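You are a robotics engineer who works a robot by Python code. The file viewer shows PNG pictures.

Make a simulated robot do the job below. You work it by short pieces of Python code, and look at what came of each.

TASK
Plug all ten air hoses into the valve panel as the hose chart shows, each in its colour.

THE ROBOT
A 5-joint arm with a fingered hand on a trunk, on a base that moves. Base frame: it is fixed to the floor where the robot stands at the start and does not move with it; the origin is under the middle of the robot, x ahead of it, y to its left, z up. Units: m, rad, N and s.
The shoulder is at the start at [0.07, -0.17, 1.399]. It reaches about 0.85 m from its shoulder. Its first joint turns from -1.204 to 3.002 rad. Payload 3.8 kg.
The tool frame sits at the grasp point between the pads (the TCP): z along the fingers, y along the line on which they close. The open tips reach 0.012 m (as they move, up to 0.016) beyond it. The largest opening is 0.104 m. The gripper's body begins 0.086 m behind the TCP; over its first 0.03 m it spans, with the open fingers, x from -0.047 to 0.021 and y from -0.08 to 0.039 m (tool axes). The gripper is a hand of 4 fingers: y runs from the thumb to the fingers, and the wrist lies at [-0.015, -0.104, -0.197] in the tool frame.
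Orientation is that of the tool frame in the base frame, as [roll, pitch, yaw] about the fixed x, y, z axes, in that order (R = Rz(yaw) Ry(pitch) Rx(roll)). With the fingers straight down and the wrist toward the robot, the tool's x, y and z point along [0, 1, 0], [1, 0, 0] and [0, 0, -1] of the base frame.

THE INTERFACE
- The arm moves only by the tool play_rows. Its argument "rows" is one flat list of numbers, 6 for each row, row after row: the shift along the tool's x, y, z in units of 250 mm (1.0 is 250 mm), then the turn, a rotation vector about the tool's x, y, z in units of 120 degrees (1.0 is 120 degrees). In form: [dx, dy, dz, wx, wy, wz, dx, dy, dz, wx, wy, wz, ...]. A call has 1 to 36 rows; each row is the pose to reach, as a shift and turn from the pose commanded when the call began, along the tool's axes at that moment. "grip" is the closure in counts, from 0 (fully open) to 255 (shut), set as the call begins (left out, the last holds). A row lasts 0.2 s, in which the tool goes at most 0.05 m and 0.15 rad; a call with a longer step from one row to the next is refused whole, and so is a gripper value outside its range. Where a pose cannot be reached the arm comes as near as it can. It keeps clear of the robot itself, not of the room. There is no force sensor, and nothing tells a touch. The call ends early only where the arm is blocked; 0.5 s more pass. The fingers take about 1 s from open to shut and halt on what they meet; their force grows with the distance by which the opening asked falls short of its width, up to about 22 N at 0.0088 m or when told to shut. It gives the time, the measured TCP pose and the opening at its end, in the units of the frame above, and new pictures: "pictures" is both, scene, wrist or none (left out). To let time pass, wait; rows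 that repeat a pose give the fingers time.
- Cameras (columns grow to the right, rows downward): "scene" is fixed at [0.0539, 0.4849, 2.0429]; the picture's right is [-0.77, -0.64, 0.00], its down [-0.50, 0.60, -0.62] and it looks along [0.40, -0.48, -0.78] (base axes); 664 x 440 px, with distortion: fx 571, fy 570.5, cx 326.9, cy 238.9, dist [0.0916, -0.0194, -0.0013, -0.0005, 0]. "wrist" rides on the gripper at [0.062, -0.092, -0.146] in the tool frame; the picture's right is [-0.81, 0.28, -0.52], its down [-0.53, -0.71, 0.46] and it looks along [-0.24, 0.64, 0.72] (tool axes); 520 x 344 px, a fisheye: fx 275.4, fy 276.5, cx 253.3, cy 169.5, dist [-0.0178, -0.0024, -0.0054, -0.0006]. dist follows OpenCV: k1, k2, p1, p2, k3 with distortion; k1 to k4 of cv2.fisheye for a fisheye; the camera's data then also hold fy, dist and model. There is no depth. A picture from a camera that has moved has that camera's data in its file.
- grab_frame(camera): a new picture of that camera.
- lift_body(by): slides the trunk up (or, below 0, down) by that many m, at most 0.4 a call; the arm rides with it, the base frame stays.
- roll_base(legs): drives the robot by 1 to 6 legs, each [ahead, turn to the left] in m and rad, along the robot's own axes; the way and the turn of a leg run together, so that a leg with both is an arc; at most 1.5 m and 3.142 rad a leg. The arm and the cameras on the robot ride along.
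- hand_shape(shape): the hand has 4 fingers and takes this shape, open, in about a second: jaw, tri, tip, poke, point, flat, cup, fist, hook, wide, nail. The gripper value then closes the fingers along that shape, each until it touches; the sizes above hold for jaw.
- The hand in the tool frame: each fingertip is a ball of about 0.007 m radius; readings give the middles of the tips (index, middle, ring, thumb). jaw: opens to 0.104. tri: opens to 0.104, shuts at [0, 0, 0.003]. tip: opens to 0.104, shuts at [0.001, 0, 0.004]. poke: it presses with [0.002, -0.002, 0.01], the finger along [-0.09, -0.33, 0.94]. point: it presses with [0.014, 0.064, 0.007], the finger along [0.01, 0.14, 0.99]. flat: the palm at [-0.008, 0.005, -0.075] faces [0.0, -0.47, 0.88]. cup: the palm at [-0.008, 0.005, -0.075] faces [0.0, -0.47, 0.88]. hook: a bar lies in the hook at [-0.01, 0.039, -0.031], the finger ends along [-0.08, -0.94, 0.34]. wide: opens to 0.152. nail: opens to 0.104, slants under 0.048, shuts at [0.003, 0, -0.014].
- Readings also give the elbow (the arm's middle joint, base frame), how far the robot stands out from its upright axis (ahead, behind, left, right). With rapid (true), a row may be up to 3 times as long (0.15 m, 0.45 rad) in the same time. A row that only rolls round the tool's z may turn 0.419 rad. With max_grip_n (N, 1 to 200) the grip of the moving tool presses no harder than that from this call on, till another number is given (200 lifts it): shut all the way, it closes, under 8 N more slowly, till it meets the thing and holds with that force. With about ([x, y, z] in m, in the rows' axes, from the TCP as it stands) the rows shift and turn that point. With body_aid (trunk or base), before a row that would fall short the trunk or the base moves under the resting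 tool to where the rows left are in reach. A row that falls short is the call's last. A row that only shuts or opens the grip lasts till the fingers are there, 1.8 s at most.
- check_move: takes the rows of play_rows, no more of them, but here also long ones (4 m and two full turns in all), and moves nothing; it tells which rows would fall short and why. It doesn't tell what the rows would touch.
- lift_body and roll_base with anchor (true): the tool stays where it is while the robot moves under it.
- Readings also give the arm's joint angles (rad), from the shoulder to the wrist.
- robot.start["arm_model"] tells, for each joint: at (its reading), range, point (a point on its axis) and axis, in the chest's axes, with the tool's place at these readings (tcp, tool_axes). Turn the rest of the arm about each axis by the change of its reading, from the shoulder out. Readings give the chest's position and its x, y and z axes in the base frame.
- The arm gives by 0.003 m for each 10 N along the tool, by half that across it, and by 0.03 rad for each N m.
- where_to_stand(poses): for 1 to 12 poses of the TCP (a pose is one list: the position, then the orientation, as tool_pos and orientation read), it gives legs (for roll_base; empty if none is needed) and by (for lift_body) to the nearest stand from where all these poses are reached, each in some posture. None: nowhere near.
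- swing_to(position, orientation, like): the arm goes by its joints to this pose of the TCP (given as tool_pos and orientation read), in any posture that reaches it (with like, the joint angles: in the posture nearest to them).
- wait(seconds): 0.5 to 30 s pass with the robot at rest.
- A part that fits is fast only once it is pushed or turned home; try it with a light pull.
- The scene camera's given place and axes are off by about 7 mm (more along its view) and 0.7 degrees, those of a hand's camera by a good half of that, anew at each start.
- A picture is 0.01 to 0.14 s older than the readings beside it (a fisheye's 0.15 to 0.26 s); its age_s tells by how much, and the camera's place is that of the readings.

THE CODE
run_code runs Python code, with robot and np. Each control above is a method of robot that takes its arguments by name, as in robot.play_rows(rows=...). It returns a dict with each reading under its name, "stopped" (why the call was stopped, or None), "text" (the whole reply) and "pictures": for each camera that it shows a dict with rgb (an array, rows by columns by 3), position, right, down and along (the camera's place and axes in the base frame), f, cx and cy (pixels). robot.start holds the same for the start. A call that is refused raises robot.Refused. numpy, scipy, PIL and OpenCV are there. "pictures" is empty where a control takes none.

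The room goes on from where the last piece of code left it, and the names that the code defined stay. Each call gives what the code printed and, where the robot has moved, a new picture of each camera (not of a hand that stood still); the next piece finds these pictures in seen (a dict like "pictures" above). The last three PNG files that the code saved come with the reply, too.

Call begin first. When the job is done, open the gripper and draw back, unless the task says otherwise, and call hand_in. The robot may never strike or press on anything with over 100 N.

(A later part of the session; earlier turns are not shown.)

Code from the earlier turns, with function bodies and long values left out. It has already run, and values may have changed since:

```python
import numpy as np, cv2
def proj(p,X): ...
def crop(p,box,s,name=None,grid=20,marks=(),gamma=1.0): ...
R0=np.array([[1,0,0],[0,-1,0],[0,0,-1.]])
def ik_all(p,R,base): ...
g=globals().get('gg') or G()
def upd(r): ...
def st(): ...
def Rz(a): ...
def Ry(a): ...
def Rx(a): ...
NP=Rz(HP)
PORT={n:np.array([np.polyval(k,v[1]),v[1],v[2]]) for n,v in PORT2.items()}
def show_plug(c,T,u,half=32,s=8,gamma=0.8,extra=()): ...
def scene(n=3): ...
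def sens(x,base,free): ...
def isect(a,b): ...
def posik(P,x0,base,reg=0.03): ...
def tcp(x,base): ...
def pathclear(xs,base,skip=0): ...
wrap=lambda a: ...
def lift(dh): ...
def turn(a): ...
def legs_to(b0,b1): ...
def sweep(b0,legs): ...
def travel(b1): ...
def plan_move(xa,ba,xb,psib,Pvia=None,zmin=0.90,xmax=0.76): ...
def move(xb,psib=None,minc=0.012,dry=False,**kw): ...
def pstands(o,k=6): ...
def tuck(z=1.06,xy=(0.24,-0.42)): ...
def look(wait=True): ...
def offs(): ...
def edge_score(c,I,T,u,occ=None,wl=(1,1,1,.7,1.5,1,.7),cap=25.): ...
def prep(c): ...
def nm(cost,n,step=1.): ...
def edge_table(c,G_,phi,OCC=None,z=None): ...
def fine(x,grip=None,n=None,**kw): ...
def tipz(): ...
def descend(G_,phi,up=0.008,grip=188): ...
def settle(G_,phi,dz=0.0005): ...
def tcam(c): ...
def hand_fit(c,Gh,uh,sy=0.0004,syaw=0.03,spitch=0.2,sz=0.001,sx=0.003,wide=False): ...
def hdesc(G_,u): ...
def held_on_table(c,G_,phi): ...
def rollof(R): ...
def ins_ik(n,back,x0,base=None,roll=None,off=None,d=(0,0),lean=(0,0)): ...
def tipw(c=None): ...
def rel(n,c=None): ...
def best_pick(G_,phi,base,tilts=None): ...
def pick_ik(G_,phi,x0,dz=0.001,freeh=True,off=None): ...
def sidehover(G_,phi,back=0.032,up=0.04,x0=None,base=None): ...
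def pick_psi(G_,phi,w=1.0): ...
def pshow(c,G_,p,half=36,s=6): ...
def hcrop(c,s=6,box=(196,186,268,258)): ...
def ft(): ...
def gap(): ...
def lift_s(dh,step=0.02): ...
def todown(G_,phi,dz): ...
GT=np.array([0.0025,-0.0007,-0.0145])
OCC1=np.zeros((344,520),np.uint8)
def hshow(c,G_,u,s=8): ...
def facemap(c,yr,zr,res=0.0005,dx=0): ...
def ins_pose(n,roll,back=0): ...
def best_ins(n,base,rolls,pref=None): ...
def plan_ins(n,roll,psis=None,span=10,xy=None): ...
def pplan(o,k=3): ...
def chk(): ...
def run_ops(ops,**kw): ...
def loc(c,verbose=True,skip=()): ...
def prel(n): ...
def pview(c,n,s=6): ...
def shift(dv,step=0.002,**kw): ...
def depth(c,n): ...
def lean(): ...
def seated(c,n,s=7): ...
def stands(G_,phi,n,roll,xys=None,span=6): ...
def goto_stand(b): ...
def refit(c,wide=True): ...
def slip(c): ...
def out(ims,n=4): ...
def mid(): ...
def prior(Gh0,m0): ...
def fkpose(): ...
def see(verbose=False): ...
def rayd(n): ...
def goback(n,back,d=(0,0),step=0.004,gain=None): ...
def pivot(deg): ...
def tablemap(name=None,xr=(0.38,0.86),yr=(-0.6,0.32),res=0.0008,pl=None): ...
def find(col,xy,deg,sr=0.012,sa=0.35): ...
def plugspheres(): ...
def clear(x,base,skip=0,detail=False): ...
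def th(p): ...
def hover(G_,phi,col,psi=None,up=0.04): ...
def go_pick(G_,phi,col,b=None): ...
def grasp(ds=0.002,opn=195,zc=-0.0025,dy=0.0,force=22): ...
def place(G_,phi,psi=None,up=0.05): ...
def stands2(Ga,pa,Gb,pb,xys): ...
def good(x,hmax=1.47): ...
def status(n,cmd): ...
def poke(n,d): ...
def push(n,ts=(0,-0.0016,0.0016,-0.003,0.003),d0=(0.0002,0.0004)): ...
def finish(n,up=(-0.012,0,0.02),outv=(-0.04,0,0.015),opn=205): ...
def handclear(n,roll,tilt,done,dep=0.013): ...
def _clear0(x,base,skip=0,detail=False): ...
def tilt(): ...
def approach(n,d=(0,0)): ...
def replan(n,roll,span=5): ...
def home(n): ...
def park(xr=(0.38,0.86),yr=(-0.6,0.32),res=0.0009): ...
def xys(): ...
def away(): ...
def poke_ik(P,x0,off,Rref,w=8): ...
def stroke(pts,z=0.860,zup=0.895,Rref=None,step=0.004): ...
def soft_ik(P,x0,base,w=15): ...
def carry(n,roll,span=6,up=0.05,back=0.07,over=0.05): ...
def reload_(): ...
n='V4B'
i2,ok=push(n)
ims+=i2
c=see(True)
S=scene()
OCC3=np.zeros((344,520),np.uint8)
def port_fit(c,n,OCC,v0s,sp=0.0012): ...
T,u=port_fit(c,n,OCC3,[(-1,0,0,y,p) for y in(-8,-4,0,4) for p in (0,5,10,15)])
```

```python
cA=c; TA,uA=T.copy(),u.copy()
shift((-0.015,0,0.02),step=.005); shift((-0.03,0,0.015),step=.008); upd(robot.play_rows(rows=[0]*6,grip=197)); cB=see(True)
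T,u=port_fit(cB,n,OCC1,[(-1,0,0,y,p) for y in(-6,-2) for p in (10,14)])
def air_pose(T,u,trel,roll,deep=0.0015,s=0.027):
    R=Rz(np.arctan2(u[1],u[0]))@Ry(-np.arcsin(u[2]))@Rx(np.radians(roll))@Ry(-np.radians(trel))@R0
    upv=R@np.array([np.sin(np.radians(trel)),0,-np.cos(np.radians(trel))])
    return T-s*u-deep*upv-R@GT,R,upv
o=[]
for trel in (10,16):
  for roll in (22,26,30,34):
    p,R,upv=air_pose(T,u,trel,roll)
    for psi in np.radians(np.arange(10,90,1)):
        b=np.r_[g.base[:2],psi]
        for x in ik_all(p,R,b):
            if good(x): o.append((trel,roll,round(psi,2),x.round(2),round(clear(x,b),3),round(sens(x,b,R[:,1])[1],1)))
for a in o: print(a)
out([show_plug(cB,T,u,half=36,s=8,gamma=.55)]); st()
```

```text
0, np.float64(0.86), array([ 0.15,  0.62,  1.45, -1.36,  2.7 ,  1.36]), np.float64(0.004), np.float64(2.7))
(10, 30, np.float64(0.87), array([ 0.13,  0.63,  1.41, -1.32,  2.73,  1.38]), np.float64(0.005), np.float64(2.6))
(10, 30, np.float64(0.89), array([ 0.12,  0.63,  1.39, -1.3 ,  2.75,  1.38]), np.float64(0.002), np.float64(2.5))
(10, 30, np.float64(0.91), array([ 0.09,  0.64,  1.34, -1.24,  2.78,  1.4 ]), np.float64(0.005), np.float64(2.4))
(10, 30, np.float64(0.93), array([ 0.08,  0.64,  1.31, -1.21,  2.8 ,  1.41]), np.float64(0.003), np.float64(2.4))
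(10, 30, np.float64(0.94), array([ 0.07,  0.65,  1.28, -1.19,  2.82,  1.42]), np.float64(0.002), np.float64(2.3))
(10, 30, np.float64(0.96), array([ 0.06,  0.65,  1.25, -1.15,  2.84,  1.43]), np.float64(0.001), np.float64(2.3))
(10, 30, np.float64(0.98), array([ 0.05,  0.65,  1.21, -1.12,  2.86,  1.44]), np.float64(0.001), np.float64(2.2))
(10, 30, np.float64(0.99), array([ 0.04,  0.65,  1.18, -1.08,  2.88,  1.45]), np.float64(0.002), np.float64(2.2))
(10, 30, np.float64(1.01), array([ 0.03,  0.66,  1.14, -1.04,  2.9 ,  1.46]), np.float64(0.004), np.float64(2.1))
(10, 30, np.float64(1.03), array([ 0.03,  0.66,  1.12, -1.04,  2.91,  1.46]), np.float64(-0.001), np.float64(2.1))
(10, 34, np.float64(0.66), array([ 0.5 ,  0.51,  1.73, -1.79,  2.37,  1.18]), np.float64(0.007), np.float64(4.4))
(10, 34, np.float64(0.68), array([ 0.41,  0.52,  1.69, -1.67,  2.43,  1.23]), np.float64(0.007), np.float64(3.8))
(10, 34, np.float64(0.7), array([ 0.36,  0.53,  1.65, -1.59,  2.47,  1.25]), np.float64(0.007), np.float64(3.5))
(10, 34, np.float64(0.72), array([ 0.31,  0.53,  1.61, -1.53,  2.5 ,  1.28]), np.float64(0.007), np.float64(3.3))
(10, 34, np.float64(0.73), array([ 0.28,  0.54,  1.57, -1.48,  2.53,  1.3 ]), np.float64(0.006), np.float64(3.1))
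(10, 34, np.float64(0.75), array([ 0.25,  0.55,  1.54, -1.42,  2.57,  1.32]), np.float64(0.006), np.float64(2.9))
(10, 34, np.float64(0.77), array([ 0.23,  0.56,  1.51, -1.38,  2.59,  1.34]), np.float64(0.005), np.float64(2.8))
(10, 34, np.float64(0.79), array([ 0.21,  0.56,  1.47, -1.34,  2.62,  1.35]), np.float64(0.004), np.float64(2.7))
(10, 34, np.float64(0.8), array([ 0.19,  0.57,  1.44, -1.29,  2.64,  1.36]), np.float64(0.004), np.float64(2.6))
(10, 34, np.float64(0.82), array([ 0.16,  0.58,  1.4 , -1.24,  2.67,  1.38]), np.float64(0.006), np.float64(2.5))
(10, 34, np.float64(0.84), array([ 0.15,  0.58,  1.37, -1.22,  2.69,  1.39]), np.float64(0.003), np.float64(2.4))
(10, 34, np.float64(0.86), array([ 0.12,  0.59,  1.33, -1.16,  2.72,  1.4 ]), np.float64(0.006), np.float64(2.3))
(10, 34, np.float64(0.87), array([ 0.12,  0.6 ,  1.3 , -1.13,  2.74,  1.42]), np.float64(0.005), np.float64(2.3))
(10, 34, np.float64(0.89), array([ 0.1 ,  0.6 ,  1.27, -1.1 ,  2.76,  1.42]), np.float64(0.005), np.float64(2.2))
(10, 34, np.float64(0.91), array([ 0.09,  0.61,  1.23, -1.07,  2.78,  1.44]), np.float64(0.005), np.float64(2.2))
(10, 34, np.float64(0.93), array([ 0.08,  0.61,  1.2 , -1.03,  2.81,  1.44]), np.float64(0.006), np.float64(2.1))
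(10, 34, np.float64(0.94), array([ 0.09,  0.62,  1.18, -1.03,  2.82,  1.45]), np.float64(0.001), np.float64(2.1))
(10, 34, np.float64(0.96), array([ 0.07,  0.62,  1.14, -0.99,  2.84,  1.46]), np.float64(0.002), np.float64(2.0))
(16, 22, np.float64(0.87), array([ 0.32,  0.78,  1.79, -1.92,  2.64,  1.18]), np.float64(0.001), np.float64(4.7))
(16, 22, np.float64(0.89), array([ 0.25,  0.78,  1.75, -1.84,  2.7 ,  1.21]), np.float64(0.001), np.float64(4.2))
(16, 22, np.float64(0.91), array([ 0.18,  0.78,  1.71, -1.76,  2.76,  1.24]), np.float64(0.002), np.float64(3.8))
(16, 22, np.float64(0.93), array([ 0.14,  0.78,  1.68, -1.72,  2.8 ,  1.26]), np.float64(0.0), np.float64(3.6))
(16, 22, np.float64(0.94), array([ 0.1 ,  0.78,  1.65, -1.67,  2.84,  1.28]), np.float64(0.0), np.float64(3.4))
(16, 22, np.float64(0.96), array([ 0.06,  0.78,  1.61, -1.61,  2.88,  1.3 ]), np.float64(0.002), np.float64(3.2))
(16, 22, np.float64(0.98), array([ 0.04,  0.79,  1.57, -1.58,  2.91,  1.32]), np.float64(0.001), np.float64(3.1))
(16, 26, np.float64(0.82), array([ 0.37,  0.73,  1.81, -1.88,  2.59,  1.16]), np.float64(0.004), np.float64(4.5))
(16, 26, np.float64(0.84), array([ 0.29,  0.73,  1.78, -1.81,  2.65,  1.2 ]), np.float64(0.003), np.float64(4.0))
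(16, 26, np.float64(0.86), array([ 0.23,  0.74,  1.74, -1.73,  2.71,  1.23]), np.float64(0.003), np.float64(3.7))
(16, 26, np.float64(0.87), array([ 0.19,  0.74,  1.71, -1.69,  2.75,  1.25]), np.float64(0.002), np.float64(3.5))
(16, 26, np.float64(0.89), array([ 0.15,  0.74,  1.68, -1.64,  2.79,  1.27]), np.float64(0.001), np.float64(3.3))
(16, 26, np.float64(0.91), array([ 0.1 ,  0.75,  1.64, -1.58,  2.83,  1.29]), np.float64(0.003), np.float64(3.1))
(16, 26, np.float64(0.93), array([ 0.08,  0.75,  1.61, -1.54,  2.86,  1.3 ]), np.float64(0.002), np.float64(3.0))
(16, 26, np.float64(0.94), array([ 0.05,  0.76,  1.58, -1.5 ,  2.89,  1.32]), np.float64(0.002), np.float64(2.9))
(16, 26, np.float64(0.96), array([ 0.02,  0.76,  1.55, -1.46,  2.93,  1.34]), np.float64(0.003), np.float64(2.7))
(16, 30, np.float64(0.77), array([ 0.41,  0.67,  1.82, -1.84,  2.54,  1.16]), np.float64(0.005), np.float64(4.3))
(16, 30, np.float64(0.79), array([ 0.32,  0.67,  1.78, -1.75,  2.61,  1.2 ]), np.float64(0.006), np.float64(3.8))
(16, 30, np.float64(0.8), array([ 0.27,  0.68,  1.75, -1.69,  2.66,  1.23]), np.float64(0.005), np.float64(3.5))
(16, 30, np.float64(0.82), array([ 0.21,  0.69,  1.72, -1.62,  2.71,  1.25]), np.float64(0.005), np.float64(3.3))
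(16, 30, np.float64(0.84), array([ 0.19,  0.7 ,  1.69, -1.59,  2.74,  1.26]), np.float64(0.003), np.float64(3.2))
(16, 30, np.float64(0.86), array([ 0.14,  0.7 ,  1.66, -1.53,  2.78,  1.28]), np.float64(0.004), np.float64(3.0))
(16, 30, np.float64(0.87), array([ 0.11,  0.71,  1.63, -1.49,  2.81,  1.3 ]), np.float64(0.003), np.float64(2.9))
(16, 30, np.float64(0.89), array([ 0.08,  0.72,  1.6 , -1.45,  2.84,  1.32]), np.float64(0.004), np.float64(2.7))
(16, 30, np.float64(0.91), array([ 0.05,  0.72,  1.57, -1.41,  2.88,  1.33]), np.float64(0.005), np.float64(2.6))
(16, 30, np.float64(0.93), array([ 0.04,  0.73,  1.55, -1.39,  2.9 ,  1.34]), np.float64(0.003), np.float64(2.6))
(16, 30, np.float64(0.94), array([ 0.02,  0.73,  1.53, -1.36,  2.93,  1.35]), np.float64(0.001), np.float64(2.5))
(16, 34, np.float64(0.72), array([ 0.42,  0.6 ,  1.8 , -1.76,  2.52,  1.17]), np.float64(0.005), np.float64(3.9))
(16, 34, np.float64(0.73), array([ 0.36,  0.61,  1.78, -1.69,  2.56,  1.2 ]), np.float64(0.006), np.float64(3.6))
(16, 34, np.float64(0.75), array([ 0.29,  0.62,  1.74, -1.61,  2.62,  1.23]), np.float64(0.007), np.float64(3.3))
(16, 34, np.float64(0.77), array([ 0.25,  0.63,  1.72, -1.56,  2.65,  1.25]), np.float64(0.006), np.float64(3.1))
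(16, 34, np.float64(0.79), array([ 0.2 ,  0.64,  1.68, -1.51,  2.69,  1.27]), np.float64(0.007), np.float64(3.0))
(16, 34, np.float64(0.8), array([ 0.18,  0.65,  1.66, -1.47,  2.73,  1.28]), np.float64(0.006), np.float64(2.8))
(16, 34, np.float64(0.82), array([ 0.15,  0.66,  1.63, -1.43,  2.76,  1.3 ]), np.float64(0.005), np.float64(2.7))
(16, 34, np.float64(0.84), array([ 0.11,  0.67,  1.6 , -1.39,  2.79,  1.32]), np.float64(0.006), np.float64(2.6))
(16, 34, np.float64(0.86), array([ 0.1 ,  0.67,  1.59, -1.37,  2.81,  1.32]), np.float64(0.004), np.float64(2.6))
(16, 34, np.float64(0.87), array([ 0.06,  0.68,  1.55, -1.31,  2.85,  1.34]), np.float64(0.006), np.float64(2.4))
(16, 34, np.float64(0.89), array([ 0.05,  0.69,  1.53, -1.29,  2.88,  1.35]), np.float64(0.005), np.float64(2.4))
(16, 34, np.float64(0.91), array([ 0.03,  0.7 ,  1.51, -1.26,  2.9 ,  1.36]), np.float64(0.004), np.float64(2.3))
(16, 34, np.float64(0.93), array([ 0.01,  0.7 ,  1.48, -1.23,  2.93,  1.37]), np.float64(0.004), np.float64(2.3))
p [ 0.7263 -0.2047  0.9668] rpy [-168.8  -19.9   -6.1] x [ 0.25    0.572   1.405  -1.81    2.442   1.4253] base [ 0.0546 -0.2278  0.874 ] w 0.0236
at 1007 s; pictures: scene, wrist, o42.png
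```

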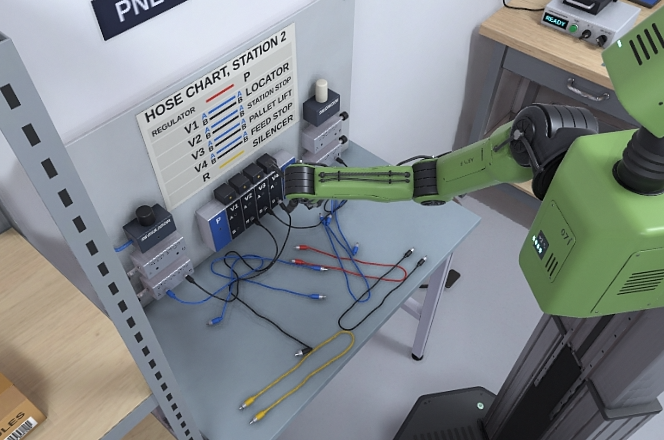

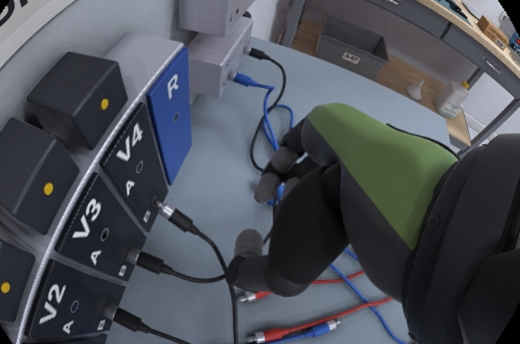

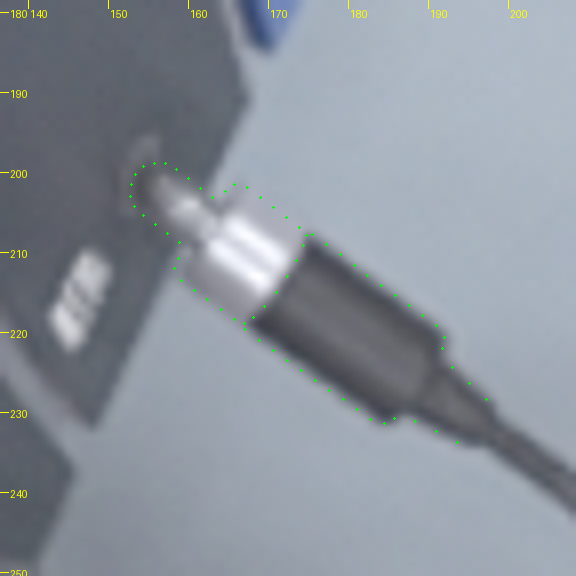

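```python
import os,glob
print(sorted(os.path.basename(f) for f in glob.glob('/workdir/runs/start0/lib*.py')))
import inspect
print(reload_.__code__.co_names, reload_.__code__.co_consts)
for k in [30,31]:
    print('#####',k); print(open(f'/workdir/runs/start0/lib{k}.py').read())
```

```text
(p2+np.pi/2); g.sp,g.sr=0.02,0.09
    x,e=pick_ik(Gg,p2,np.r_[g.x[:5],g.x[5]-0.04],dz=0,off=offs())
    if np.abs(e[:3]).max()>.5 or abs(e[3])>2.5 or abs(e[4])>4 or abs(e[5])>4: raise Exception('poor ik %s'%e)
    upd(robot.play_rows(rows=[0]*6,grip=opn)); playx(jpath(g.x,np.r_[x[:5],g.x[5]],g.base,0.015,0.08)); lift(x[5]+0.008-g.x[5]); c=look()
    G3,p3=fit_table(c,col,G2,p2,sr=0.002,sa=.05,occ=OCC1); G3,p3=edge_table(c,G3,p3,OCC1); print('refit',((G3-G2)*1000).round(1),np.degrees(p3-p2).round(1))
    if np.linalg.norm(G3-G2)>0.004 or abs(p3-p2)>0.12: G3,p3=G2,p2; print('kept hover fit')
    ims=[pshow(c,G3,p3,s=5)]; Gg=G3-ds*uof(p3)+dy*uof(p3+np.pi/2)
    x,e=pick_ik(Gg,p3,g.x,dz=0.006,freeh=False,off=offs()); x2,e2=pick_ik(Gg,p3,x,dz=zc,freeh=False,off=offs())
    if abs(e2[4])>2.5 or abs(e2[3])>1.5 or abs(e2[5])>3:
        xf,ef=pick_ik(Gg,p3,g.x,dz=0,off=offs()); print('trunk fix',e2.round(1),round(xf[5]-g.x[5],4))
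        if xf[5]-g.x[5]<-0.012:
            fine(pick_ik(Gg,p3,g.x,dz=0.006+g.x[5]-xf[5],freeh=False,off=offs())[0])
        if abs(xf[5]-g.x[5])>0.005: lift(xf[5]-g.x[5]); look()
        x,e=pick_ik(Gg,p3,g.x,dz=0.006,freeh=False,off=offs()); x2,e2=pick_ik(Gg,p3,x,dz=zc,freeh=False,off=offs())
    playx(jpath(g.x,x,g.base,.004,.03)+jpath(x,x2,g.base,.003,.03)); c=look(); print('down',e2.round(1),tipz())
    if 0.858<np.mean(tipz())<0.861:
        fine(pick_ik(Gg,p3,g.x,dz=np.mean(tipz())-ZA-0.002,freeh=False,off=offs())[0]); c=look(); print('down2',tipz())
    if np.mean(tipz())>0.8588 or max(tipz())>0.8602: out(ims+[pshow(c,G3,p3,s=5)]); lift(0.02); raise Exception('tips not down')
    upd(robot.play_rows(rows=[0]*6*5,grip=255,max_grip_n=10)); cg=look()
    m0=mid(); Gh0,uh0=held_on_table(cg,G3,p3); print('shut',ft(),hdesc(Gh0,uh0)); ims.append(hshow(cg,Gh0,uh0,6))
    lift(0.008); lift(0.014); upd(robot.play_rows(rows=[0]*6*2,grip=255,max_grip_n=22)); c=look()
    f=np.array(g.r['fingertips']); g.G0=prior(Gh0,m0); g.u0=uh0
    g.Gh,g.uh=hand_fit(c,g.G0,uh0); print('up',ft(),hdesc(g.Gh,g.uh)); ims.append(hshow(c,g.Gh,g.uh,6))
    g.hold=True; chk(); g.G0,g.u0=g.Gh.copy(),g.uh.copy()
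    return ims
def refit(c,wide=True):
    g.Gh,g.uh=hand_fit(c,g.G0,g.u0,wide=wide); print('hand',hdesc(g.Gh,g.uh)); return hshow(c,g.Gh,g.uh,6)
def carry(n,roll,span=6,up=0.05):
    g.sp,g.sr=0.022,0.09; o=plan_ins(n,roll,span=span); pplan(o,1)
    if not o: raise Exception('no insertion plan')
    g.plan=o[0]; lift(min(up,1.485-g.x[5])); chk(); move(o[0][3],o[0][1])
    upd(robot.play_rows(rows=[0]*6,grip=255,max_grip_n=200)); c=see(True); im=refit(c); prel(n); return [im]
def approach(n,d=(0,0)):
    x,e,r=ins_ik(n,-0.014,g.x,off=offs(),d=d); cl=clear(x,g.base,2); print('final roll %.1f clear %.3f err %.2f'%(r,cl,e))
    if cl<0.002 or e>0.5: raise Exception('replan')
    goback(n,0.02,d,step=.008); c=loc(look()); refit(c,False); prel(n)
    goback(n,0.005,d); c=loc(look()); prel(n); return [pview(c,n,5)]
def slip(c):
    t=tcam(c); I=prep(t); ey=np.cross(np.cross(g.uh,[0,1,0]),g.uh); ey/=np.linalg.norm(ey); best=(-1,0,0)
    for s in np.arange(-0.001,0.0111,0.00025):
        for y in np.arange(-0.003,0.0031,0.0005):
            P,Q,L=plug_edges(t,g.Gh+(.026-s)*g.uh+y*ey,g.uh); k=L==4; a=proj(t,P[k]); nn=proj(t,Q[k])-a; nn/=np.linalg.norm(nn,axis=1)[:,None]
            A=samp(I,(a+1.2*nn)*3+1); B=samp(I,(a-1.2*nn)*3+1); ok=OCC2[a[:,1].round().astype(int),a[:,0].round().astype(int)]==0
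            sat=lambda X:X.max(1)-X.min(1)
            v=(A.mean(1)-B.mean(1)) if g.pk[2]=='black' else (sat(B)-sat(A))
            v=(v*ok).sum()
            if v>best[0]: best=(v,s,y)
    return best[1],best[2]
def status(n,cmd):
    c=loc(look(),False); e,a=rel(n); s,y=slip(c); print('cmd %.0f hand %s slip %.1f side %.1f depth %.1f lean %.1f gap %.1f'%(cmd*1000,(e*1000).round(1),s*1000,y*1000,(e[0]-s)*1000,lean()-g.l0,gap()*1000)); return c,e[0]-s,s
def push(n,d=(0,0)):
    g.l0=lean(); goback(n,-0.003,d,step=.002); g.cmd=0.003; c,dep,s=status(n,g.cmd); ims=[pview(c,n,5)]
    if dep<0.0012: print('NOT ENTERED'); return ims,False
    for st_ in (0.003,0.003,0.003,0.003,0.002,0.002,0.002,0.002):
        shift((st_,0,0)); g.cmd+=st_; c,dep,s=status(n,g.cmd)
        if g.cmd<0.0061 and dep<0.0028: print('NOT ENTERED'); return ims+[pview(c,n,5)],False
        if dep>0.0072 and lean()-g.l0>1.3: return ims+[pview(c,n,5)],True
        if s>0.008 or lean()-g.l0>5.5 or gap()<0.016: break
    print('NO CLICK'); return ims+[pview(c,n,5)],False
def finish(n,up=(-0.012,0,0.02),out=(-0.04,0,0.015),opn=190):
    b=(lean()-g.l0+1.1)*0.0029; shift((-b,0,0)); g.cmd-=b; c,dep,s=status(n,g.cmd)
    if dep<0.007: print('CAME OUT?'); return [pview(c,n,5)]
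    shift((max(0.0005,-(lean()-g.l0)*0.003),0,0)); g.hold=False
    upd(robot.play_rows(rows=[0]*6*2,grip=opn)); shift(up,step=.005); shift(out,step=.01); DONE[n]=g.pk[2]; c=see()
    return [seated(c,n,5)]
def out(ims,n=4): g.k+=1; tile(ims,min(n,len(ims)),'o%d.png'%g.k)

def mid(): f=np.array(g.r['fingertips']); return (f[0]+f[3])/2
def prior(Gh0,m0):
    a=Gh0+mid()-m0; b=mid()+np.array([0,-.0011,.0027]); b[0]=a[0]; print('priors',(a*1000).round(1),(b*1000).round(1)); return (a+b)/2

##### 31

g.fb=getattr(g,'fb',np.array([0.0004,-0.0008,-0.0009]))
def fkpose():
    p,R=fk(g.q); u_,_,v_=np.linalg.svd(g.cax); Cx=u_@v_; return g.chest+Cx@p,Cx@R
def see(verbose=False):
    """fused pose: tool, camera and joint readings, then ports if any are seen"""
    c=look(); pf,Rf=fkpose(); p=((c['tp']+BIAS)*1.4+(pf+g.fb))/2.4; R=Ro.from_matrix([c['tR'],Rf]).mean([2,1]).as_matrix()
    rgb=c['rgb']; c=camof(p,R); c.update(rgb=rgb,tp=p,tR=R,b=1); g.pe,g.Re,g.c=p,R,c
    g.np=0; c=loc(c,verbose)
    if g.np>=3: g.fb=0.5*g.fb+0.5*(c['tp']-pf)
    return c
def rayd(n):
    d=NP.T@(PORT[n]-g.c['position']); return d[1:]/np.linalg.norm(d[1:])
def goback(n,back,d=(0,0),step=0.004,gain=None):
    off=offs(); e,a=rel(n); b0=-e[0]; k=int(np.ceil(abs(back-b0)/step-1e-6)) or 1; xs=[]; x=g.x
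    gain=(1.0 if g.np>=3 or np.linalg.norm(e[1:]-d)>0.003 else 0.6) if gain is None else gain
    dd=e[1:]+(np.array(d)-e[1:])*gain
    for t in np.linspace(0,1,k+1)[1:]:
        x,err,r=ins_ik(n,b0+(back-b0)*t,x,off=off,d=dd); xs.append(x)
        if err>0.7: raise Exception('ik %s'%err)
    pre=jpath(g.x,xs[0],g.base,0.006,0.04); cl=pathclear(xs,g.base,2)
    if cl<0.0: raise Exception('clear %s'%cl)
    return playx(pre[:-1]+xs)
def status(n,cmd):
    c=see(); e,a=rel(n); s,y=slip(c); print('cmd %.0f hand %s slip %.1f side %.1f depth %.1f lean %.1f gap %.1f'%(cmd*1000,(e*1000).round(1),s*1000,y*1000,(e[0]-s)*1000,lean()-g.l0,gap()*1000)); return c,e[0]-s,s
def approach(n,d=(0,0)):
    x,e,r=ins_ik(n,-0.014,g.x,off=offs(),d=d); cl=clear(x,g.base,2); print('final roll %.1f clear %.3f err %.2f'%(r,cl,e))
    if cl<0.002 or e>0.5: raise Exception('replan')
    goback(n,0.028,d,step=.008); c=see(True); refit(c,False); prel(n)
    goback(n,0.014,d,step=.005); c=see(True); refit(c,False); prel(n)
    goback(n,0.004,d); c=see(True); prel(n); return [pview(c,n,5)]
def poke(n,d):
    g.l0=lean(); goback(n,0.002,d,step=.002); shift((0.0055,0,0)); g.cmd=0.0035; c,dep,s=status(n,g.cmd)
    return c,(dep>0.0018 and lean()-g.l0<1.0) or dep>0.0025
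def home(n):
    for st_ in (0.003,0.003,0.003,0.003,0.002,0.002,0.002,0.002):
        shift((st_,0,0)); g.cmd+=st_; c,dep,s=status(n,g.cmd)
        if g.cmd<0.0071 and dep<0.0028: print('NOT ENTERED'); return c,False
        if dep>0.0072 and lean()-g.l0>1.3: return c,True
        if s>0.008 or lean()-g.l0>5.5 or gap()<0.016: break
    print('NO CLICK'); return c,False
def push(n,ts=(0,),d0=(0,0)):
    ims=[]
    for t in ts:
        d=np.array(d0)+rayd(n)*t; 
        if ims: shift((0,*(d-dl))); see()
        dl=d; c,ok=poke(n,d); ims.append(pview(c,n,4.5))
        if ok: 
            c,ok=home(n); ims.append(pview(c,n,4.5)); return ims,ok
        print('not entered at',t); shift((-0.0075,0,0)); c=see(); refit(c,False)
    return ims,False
at 1007 s; pictures: none, as the robot has not moved
```

```python
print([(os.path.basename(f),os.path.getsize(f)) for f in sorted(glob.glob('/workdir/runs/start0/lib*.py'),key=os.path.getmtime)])
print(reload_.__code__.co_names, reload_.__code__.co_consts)
```

```text
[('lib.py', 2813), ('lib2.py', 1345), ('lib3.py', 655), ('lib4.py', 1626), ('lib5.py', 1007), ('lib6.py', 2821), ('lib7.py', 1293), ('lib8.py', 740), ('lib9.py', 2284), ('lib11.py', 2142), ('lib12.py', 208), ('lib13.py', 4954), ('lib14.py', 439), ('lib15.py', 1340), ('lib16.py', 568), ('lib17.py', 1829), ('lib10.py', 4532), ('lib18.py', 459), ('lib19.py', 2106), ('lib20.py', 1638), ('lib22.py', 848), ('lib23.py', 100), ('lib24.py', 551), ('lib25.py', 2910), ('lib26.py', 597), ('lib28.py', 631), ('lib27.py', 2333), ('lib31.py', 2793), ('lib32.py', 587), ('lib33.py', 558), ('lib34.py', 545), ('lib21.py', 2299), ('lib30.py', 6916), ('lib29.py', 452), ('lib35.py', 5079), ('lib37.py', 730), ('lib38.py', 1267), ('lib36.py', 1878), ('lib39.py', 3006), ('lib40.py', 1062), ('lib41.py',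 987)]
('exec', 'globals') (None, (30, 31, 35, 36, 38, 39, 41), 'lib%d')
at 1007 s; pictures: none, as the robot has not moved
```

```python
D='/workdir/runs/start0/'
def cat(ks,name):
    open(D+name,'w').write(''.join('#### %s\n'%k+open(D+'lib%s.py'%k).read()+'\n' for k in ks))
cat(['',2,3,4,5,6,7,8,9],'a1.txt'); cat([10,11,12,13,14,15,16],'a2.txt'); cat([17,18,19,20,21,22,23,24,25,26,27],'a3.txt'); cat([28,29,30,32,33,34,35],'a4.txt'); cat([36,37,38,39,40,41],'a5.txt')
print([os.path.getsize(D+'a%d.txt'%i) for i in range(1,6)])
```

```text
[14655, 14246, 15769, 14831, 8984]
at 1007 s; pictures: none, as the robot has not moved
```

View /workdir/runs/start0/a1.txt

```text
     1	#### 
     2	
     3	import numpy as np, cv2
     4	from PIL import Image, ImageDraw
     5	from scipy.spatial.transform import Rotation as Ro
     6	from scipy.optimize import least_squares
     7	np.set_printoptions(precision=4,suppress=True,linewidth=160)
     8	def Kof(p): return np.array([[p['f'],0,p['cx']],[0,p['fy'],p['cy']],[0,0,1.]])
     9	def Rof(p):
    10	    M=np.array([p['right'],p['down'],p['along']]).T
    11	    u,s,vt=np.linalg.svd(M); return u@vt
    12	def rayc(p,uv):
    13	    uv=np.array(uv,float).reshape(-1,1,2)
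    14	    if p['model']=='fisheye':
    15	        xd=(uv[:,0,0]-p['cx'])/p['f']; yd=(uv[:,0,1]-p['cy'])/p['fy']
    16	        td=np.hypot(xd,yd)+1e-12; t=td.copy(); k=p['dist']
    17	        for i in range(12):
    18	            t=td/(1+k[0]*t**2+k[1]*t**4+k[2]*t**6+k[3]*t**8)
    19	        d=np.c_[np.sin(t)*xd/td,np.sin(t)*yd/td,np.cos(t)]
    20	    else:
    21	        n=cv2.undistortPoints(uv,Kof(p),np.array(p['dist'])).reshape(-1,2)
    22	        d=np.c_[n,np.ones(len(n))]; d/=np.linalg.norm(d,axis=1)[:,None]
    23	    return d
    24	def ray(p,uv):
    25	    d=rayc(p,uv)@Rof(p).T
    26	    return d[0] if np.ndim(uv)==1 else d
    27	def projc(p,c):
    28	    k=p['dist']
    29	    if p['model']=='fisheye':
    30	        r=np.hypot(c[:,0],c[:,1])+1e-12; t=np.arctan2(r,c[:,2])
    31	        td=t*(1+k[0]*t**2+k[1]*t**4+k[2]*t**6+k[3]*t**8)
    32	        x=td*c[:,0]/r; y=td*c[:,1]/r
    33	    else:
    34	        a=c[:,0]/c[:,2]; b=c[:,1]/c[:,2]; r2=a*a+b*b
    35	        s=1+k[0]*r2+k[1]*r2*r2+k[4]*r2**3
    36	        x=a*s+2*k[2]*a*b+k[3]*(r2+2*a*a); y=b*s+k[2]*(r2+2*b*b)+2*k[3]*a*b
    37	    return np.c_[p['f']*x+p['cx'],p['fy']*y+p['cy']]
    38	def proj(p,X):
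    39	    X=np.array(X,float); c=(X.reshape(-1,3)-p['position'])@Rof(p)
    40	    o=projc(p,c)
    41	    return o[0] if X.ndim==1 else o
    42	def onplane(p,uv,ax,val):
    43	    d=ray(p,uv); o=np.array(p['position'])
    44	    t=(val-o[ax])/d[...,ax]
    45	    return o+d*np.array(t)[...,None]
    46	def tri(obs):
    47	    A=np.zeros((3,3)); b=np.zeros(3)
    48	    for p,uv in obs:
    49	        d=ray(p,uv); M=np.eye(3)-np.outer(d,d); A+=M; b+=M@p['position']
    50	    X=np.linalg.solve(A,b)
    51	    return X,[np.round(proj(p,X)-np.array(uv),1) for p,uv in obs]
    52	def crop(p,box,s,name=None,grid=20,marks=(),gamma=1.0):
    53	    rgb=p['rgb'] if isinstance(p,dict) else p
    54	    if gamma!=1: rgb=(255*(rgb/255.)**gamma).astype(np.uint8)
    55	    x0,y0,x1,y1=[int(v) for v in box]
    56	    im=Image.fromarray(rgb).crop((x0,y0,x1,y1)).resize((int((x1-x0)*s),int((y1-y0)*s)),Image.BICUBIC)
    57	    d=ImageDraw.Draw(im)
    58	    if grid:
    59	        for x in range(-(-x0//grid)*grid,x1,grid):
    60	            X=(x+.5-x0)*s; d.line([X,0,X,8],fill='yellow'); d.text((X+2,8),str(x),fill='yellow')
    61	        for y in range(-(-y0//grid)*grid,y1,grid):
    62	            Y=(y+.5-y0)*s; d.line([0,Y,8,Y],fill='yellow'); d.text((10,Y-4),str(y),fill='yellow')
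    63	    for m in marks:
    64	        X=(m[0]+.5-x0)*s; Y=(m[1]+.5-y0)*s; c=m[2] if len(m)>2 else 'lime'
    65	        d.line([X-4,Y,X+4,Y],fill=c); d.line([X,Y-4,X,Y+4],fill=c)
    66	    if name: im.save(name)
    67	    return im
    68	
    69	#### 2
    70	
    71	def ortho(p,z,xr,yr,res=0.001,name=None,step=0.05):
    72	    xs=np.arange(xr[1],xr[0],-res); ys=np.arange(yr[1],yr[0],-res)
    73	    X,Y=np.meshgrid(xs,ys,indexing='ij')
    74	    uv=proj(p,np.c_[X.ravel(),Y.ravel(),np.full(X.size,z)]).astype(np.float32).reshape(*X.shape,2)
    75	    im=Image.fromarray(cv2.remap(p['rgb'],uv[...,0],uv[...,1],cv2.INTER_CUBIC))
    76	    d=ImageDraw.Draw(im)
    77	    for x in np.arange(np.ceil(xr[0]/step)*step,xr[1],step):
    78	        v=(xr[1]-x)/res; d.line([0,v,10,v],fill='yellow'); d.text((12,v-5),'%.3f'%x,fill='yellow')
    79	    for y in np.arange(np.ceil(yr[0]/step)*step,yr[1],step):
    80	        u=(yr[1]-y)/res; d.line([u,0,u,10],fill='yellow'); d.text((u-10,12),'%.3f'%y,fill='yellow')
    81	    if name: im.save(name)
    82	    return im
    83	AM=robot.start['arm_model']
    84	JI=[0,1,3,5,6]
    85	_at=np.array(AM['at']); _pt=np.array(AM['point']); _ax=np.array(AM['axis']); RNG=np.array(AM['range'])
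    86	_tcp=np.array(AM['tcp']); _ta=np.array(AM['tool_axes']).T
    87	def fk(q,full=False):
    88	    R=np.eye(3); t=np.zeros(3); pts=[]
    89	    for i in JI:
    90	        a=_ax[i]/np.linalg.norm(_ax[i]); Ri=Ro.from_rotvec(a*(q[i]-_at[i])).as_matrix()
    91	        pts.append(R@_pt[i]+t)
    92	        t=t+R@(_pt[i]-Ri@_pt[i]); R=R@Ri
    93	    if full: return R@_tcp+t,R@_ta,pts
    94	    return R@_tcp+t,R@_ta
    95	def rpy2R(o): return Ro.from_euler('xyz',o).as_matrix()
    96	def R2rpy(R): return Ro.from_matrix(R).as_euler('xyz')
    97	
    98	#### 3
    99	
   100	def Rz(a): return Ro.from_rotvec([0,0,a]).as_matrix()
   101	def Ry(a): return Ro.from_rotvec([0,a,0]).as_matrix()
   102	def Rx(a): return Ro.from_rotvec([a,0,0]).as_matrix()
   103	R0=np.array([[1,0,0],[0,-1,0],[0,0,-1.]])
   104	def Rgrasp(head,tilt,roll=0):
   105	    # plug points along heading (tool +x side); tilt>0: fingers lean toward the plug tip; roll about plug axis
   106	    return Rz(head)@Rx(roll)@Ry(-tilt)@R0
   107	def q7(x): 
   108	    q=np.zeros(7); q[JI]=x[:5]; return q
   109	LO=RNG[JI,0]; HI=RNG[JI,1]
   110	def fkw(x,base):
   111	    p,R=fk(q7(x)); B=Rz(base[2])
   112	    return B@p+np.array([base[0],base[1],x[5]]),B@R
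   113	AX7=_ta.T@(_ax[6]/np.linalg.norm(_ax[6]))
   114	_,_,_P=fk(_at,True)
   115	WT=_ta.T@(_pt[5]-_tcp)
   116	
   117	#### 4
   118	
   119	SH=np.array([0.07,-0.1692,0.0001])
   120	def ik_all(p,R,base):
   121	    """analytic: list of (q5,h) that reach pose exactly with trunk height h free"""
   122	    B=Rz(base[2]); W=B.T@(p+R@WT-np.array([base[0],base[1],0])); Rb=B.T@R; a=Rb@AX7
   123	    hs=np.linspace(0.95,1.49,109); out=[]
   124	    for sg in (1,-1):
   125	        def f(h,full=False):
   126	            d=W[None,:]-SH-np.c_[0*h,0*h,h]
   127	            L=np.linalg.norm(d,axis=1)
   128	            n=np.cross(d,a); n/=np.linalg.norm(n,axis=1)[:,None]+1e-12; n*=sg   # elbow axis
   129	            j=np.cross(n,[0,1,0.]); j/=np.linalg.norm(j,axis=1)[:,None]+1e-12
   130	            return d,L,n,j
   131	        d,L,n,j=f(hs)
   132	        for s2 in (1,-1):
   133	            jj=j*s2; u=np.cross(jj,n)   # at zero: j=+x, n=-y, u=-z
   134	            l1=np.hypot(.0296,.3395); l2=np.hypot(.0297,.2835)
   135	            c=(l1*l1+L*L-l2*l2)/(2*l1*L); ok=np.abs(c)<1
   136	            ang=np.arctan2((d*jj).sum(1),(d*u).sum(1))-(np.arctan2(.0296,.3395)+np.arccos(np.clip(c,-1,1)))
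   137	            for k in range(len(hs)-1):
   138	                if ok[k] and ok[k+1] and ang[k]*ang[k+1]<=0 and abs(ang[k]-ang[k+1])<1:
   139	                    q1=np.arctan2(jj[k,2],jj[k,0]); 
   140	                    q2=np.arctan2(-u[k,1],-n[k,1])
   141	                    q4=np.pi-np.arccos(np.clip((l1*l1+l2*l2-L[k]**2)/(2*l1*l2),-1,1))+np.arctan2(.0296,.3395)+np.arctan2(.0297,.2835)
   142	                    q6=np.arctan2(a@jj[k],a@u[k])-q4; q6=(q6+np.pi)%(2*np.pi)-np.pi
   143	                    x=np.array([q1,q2,q4,q6,0,hs[k]])
   144	                    _,Rr=fk(q7(x)); rv=Ro.from_matrix(Rr.T@Rb).as_rotvec(); x[4]=rv@AX7
   145	                    if np.all(x[:5]>LO) and np.all(x[:5]<HI): out.append(x)
   146	    return out
   147	
   148	#### 5
   149	
   150	LOG=globals().get('LOG',[]); VIEWS=globals().get('VIEWS',[])
   151	class G: pass
   152	g=globals().get('gg') or G(); gg=g
   153	def upd(r):
   154	    g.r=r; g.p=np.array(r['tool_pos']); g.R=rpy2R(r['orientation']); g.q=np.array(r['joint angles'])
   155	    g.base=np.array(r['robot x, y, heading']); g.chest=np.array(r['chest position']); g.cax=np.array(r['chest axes']).T
   156	    g.x=np.r_[g.q[JI],g.chest[2]]
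   157	    LOG.append({k:v for k,v in r.items() if k not in('pictures','text')})
   158	    if r.get('stopped'): print('STOPPED:',r['stopped'])
   159	    return r
   160	def st(): print('p',g.p,'rpy',np.degrees(R2rpy(g.R)).round(1),'x',g.x,'base',g.base,'w',g.r['width'])
   161	def snap(cam='wrist'):
   162	    r=robot.grab_frame(camera=cam); p=r['pictures'][cam]
   163	    p['tp']=g.p.copy(); p['tR']=g.R.copy()
   164	    if cam=='wrist': VIEWS.append(p)
   165	    return p
   166	def tile(ims,n,name):
   167	    w=max(i.width for i in ims); h=max(i.height for i in ims)
   168	    o=Image.new('RGB',(w*n,h*(-(-len(ims)//n))))
   169	    for k,i in enumerate(ims): o.paste(i,((k%n)*w,(k//n)*h))
   170	    o.save(name)
   171	
   172	#### 6
   173	
   174	ZT=globals().get('ZT',0.84); XF=globals().get('XF',0.80)
   175	HS=np.array([[0,0.018,0.004,.007],[0,-0.018,0.004,.007],[0,0.04,-0.04,.014],[-0.03,0.03,-0.04,.012],[0.005,-0.04,-0.04,.015],[-0.012,-0.005,-0.09,.036],[-0.015,-0.05,-0.13,.04],[-0.015,-0.104,-0.197,.05],[0.066,-0.10,-0.155,.025]])
   176	def spheres(x,base):
   177	    p,R,pts=fk(q7(x),True); B=Rz(base[2]); o=np.array([base[0],base[1],x[5]])
   178	    P=list(HS[:,:3]@R.T+p); rr=list(HS[:,3])
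   179	    for t in (0,.33,.66): P.append(pts[2]*(1-t)+pts[3]*t); rr.append(.07 if t==0 else .055)
   180	    P.append((pts[1]+pts[2])/2); rr.append(.07)
   181	    Pb=np.array(P); return Pb@B.T+o,np.array(rr),Pb
   182	def boxd(P,lo,hi):
   183	    d=np.maximum(np.array(lo)-P,P-np.array(hi)); return np.linalg.norm(np.maximum(d,0),axis=1)+np.minimum(d.max(1),0)
   184	def clear(x,base,skip=0):
   185	    P,rr,Pb=spheres(x,base)
   186	    ds=[boxd(P,(0.40,-0.6,0.7),(1,0.34,ZT)),boxd(P,(XF+0.055,-2,0),(2,2,3)),boxd(P,(XF,-0.52,ZT),(1,0.22,1.16)),boxd(P,(0.47,0.34,0),(1,1.5,2.2))]
   187	    d=np.min(ds,0)-rr
   188	    ds=boxd(Pb[:-1],(-.15,-.16,-1.5),(.2,.16,.45))-rr[:-1]
   189	    return min(d[skip:].min(),ds.min())
   190	def solve(res,x0,base,freeh=False,reg=1e-3,hr=(1.0,1.48)):
   191	    x0=np.array(x0,float); n=6 if freeh else 5
   192	    lo=np.r_[LO+.03,hr[0]][:n]; hi=np.r_[HI-.03,hr[1]][:n]
   193	    def f(v):
   194	        x=np.r_[v,x0[n:]]; p,R=fkw(x,base); return np.r_[res(p,R),reg*(v-x0[:n])]
   195	    s=least_squares(f,np.clip(x0[:n],lo+1e-4,hi-1e-4),bounds=(lo,hi),max_nfev=60)
   196	    return np.r_[s.x,x0[n:]],np.linalg.norm(s.fun[:-n])
   197	def rows_from(poses,p0,Rr0):
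   198	    o=[]
   199	    for p,R in poses: o+=list(Rr0.T@(p-p0)/.25)+list(Ro.from_matrix(Rr0.T@R).as_rotvec()/np.radians(120))
   200	    return [float(v) for v in o]
   201	def jpath(x0,x1,base,sp=0.035,sr=0.12):
   202	    T=[fkw(x0+(x1-x0)*t,base) for t in np.linspace(0,1,21)]
   203	    dp=max(np.linalg.norm(T[i+1][0]-T[i][0]) for i in range(20))*20
   204	    dr=max(Ro.from_matrix(T[i][1].T@T[i+1][1]).magnitude() for i in range(20))*20
   205	    n=int(np.ceil(max(dp/sp,dr/sr,1)))
   206	    return [x0+(x1-x0)*t for t in np.linspace(0,1,n+1)[1:]]
   207	def playx(xs,**kw):
   208	    xa=g.x.copy()
   209	    for i in range(0,len(xs),18):
   210	        seg=xs[i:i+18]; p0,Rr0=fkw(xa,g.base)
   211	        rows=rows_from([fkw(x,g.base) for x in seg],p0,Rr0)
   212	        r=upd(robot.play_rows(rows=rows,**kw)); xa=seg[-1]
   213	        if r.get('stopped') or 'short' in r['text']: print(r['text'][:400]); return False
   214	    return True
   215	def goj(x1,minc=0.02,**kw):
   216	    x1=np.array(x1,float).copy(); x1[5]=g.x[5]
   217	    xs=jpath(g.x,x1,g.base); c=min(clear(x,g.base) for x in xs)
   218	    if c<minc: print('clearance',c); return False
   219	    return playx(xs,**kw)
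   220	def camres(cp,look):
   221	    cp=np.array(cp); look=np.array(look)
   222	    def res(p,R):
   223	        c=p+R@g.camp; d=look-c; d/=np.linalg.norm(d)
   224	        a=R@g.camR@np.array([-.3,-.25,.92]); a/=np.linalg.norm(a)
   225	        return np.r_[(c-cp),0.2*(a-d)]
   226	    return res
   227	
   228	#### 7
   229	
   230	MASK=np.zeros((344,520),np.uint8)
   231	cv2.fillPoly(MASK,[np.array([(302,108),(328,98),(400,120),(460,145),(520,125),(520,344),(400,344),(395,305),(345,250),(295,285),(222,268),(222,235),(240,198),(275,145)])],1)
   232	yy,xx=np.mgrid[:344,:520]; MASK[np.hypot(xx-256,yy-171)>280]=1
   233	def camof(p,R):
   234	    c={k:W0[k] for k in('f','fy','cx','cy','dist','model')}; M=R@g.camR
   235	    c.update(position=p+R@g.camp,right=M[:,0],down=M[:,1],along=M[:,2]); return c
   236	def visible(c,X,m=8):
   237	    uv=proj(c,np.atleast_2d(X)); ok=(uv[:,0]>m)&(uv[:,0]<520-m)&(uv[:,1]>m)&(uv[:,1]<344-m)
   238	    u=np.clip(uv.round().astype(int),0,[519,343]); return ok&(MASK[u[:,1],u[:,0]]==0)
   239	def findview(cp,X,x0,base,seeds=6,wt=1):
   240	    X=np.atleast_2d(X); best=None; rng=np.random.default_rng(0)
   241	    def res(p,R):
   242	        c=p+R@g.camp; d=X.mean(0)-c; d/=np.linalg.norm(d)
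   243	        a=R@g.camR@np.array([-.35,-.15,.92]); a/=np.linalg.norm(a)
   244	        return np.r_[(c-cp),0.12*wt*(a-d)]
   245	    for k in range(seeds):
   246	        s=x0.copy()
   247	        if k: s[:5]+=rng.normal(0,.5,5)
   248	        x,e=solve(res,s,base,reg=3e-3)
   249	        if not visible(camof(*fkw(x,base)),X).all(): continue
   250	        if min(clear(v,base) for v in jpath(x0,x,base))<0.02: continue
   251	        e+=0.004*np.abs(x-x0).sum()
   252	        if best is None or e<best[0]: best=(e,x)
   253	    return best
   254	
   255	#### 8
   256	
   257	_A=[_ax[i]/np.linalg.norm(_ax[i]) for i in JI]
   258	_K=[np.array([[0,-a[2],a[1]],[a[2],0,-a[0]],[-a[1],a[0],0]]) for a in _A]; _K2=[k@k for k in _K]; _I=np.eye(3)
   259	_u,_s,_v=np.linalg.svd(_ta); _tao=_u@_v
   260	def fk(q,full=False):
   261	    R=_I; t=np.zeros(3); pts=[]
   262	    for k,i in enumerate(JI):
   263	        a=q[i]-_at[i]; Ri=_I+np.sin(a)*_K[k]+(1-np.cos(a))*_K2[k]
   264	        if full: pts.append(R@_pt[i]+t)
   265	        t=t+R@(_pt[i]-Ri@_pt[i]); R=R@Ri
   266	    if full: return R@_tcp+t,R@_tao,pts
   267	    return R@_tcp+t,R@_tao
   268	def Rz(a): c,s=np.cos(a),np.sin(a); return np.array([[c,-s,0],[s,c,0],[0,0,1.]])
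   269	def Ry(a): c,s=np.cos(a),np.sin(a); return np.array([[c,0,s],[0,1.,0],[-s,0,c]])
   270	def Rx(a): c,s=np.cos(a),np.sin(a); return np.array([[1.,0,0],[0,c,-s],[0,s,c]])
   271	
   272	#### 9
   273	
   274	def bundle(obs,P0,views,sp=0.0007,sr=0.0015,flat=True):
   275	    nm=sorted(P0); vi=sorted({o[0] for o in obs}); nv=len(vi)
   276	    O={i:([nm.index(o[1]) for o in obs if o[0]==i],np.array([o[2] for o in obs if o[0]==i]),np.array([o[3] if len(o)>3 else 1 for o in obs if o[0]==i])) for i in vi}
   277	    def unpack(z):
   278	        cp=CP0+z[:3]; cR=CR0@Ro.from_rotvec(z[3:6]).as_matrix(); return cp,cR,z[6:6+6*nv].reshape(nv,6),z[6+6*nv:].reshape(-1,3)
   279	    def f(z,ret=False):
   280	        cp,cR,D,P=unpack(z); r=[];E={}
   281	        for k,i in enumerate(vi):
   282	            v=views[i]; R=v['tR']@Ro.from_rotvec(D[k,3:]).as_matrix(); p=v['tp']+D[k,:3]
   283	            c=(P[O[i][0]]-(p+R@cp))@(R@cR); e=projc(v,c)-O[i][1]; E[i]=e; r.append((e*O[i][2][:,None]).ravel()/0.3)
   284	        if ret: return E
   285	        r+=[D[:,:3].ravel()/sp,D[:,3:].ravel()/sr,z[:3]/0.005,z[3:6]/0.01]
   286	        return np.concatenate(r)
   287	    z0=np.r_[np.zeros(6+6*nv),np.array([P0[n] for n in nm]).ravel()]
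   288	    s=least_squares(f,z0,loss='soft_l1',f_scale=2.0,x_scale=1e-3)
   289	    cp,cR,D,P=unpack(s.x); cov=np.linalg.inv(s.jac.T@s.jac)
   290	    return cp,cR,dict(zip(vi,D)),dict(zip(nm,P)),f(s.x,True),np.sqrt(np.diag(cov))
   291	def gray(v):
   292	    return v['rgb'].astype(np.float32).mean(2)
   293	def rectif(c,img,X,half=0.008,res=0.00025,N=None):
   294	    s=np.arange(-half,half+1e-9,res); A,B=np.meshgrid(s,s)
   295	    N=np.eye(3) if N is None else N
   296	    pts=X+np.c_[0*A.ravel(),-A.ravel(),-B.ravel()]@N.T
   297	    uv=proj(c,pts).astype(np.float32).reshape(*A.shape,2)
   298	    return cv2.remap(img,uv[...,0],uv[...,1],cv2.INTER_CUBIC)
   299	def refine_port(c,img,X,sr=0.003):
   300	    res=0.00025; n=int(0.0062/res); m=int(sr/res)
   301	    I=rectif(c,img,X,(n+m)*res,res); yy,xx=np.mgrid[-n:n+1,-n:n+1]; rr=np.hypot(xx,yy)
   302	    sc=np.zeros((2*m+1,2*m+1)); W=np.zeros_like(rr)
   303	    Ks=[np.clip(1-np.abs(rr-k)/2,0,1)*(rr<=n) for k in range(6,n+1,2)]; tot=sum(Ks)
   304	    mu=cv2.matchTemplate(I,(tot/tot.sum()).astype(np.float32),cv2.TM_CCORR)
   305	    for K in Ks: sc+=K.sum()*(cv2.matchTemplate(I,(K/K.sum()).astype(np.float32),cv2.TM_CCORR)-mu)**2
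   306	    i,j=np.unravel_index(sc.argmax(),sc.shape)
   307	    if min(i,j)==0 or max(i,j)==2*m: return None
   308	    pk=lambda a,b,c_:0.5*(a-c_)/(a-2*b+c_)
   309	    dz=-(i-m+pk(*sc[i-1:i+2,j]))*res; dy=-(j-m+pk(*sc[i,j-1:j+2]))*res
   310	    return X+np.array([0,dy,dz]),np.sqrt(sc.max()/tot.sum())
   311	
   312	
```

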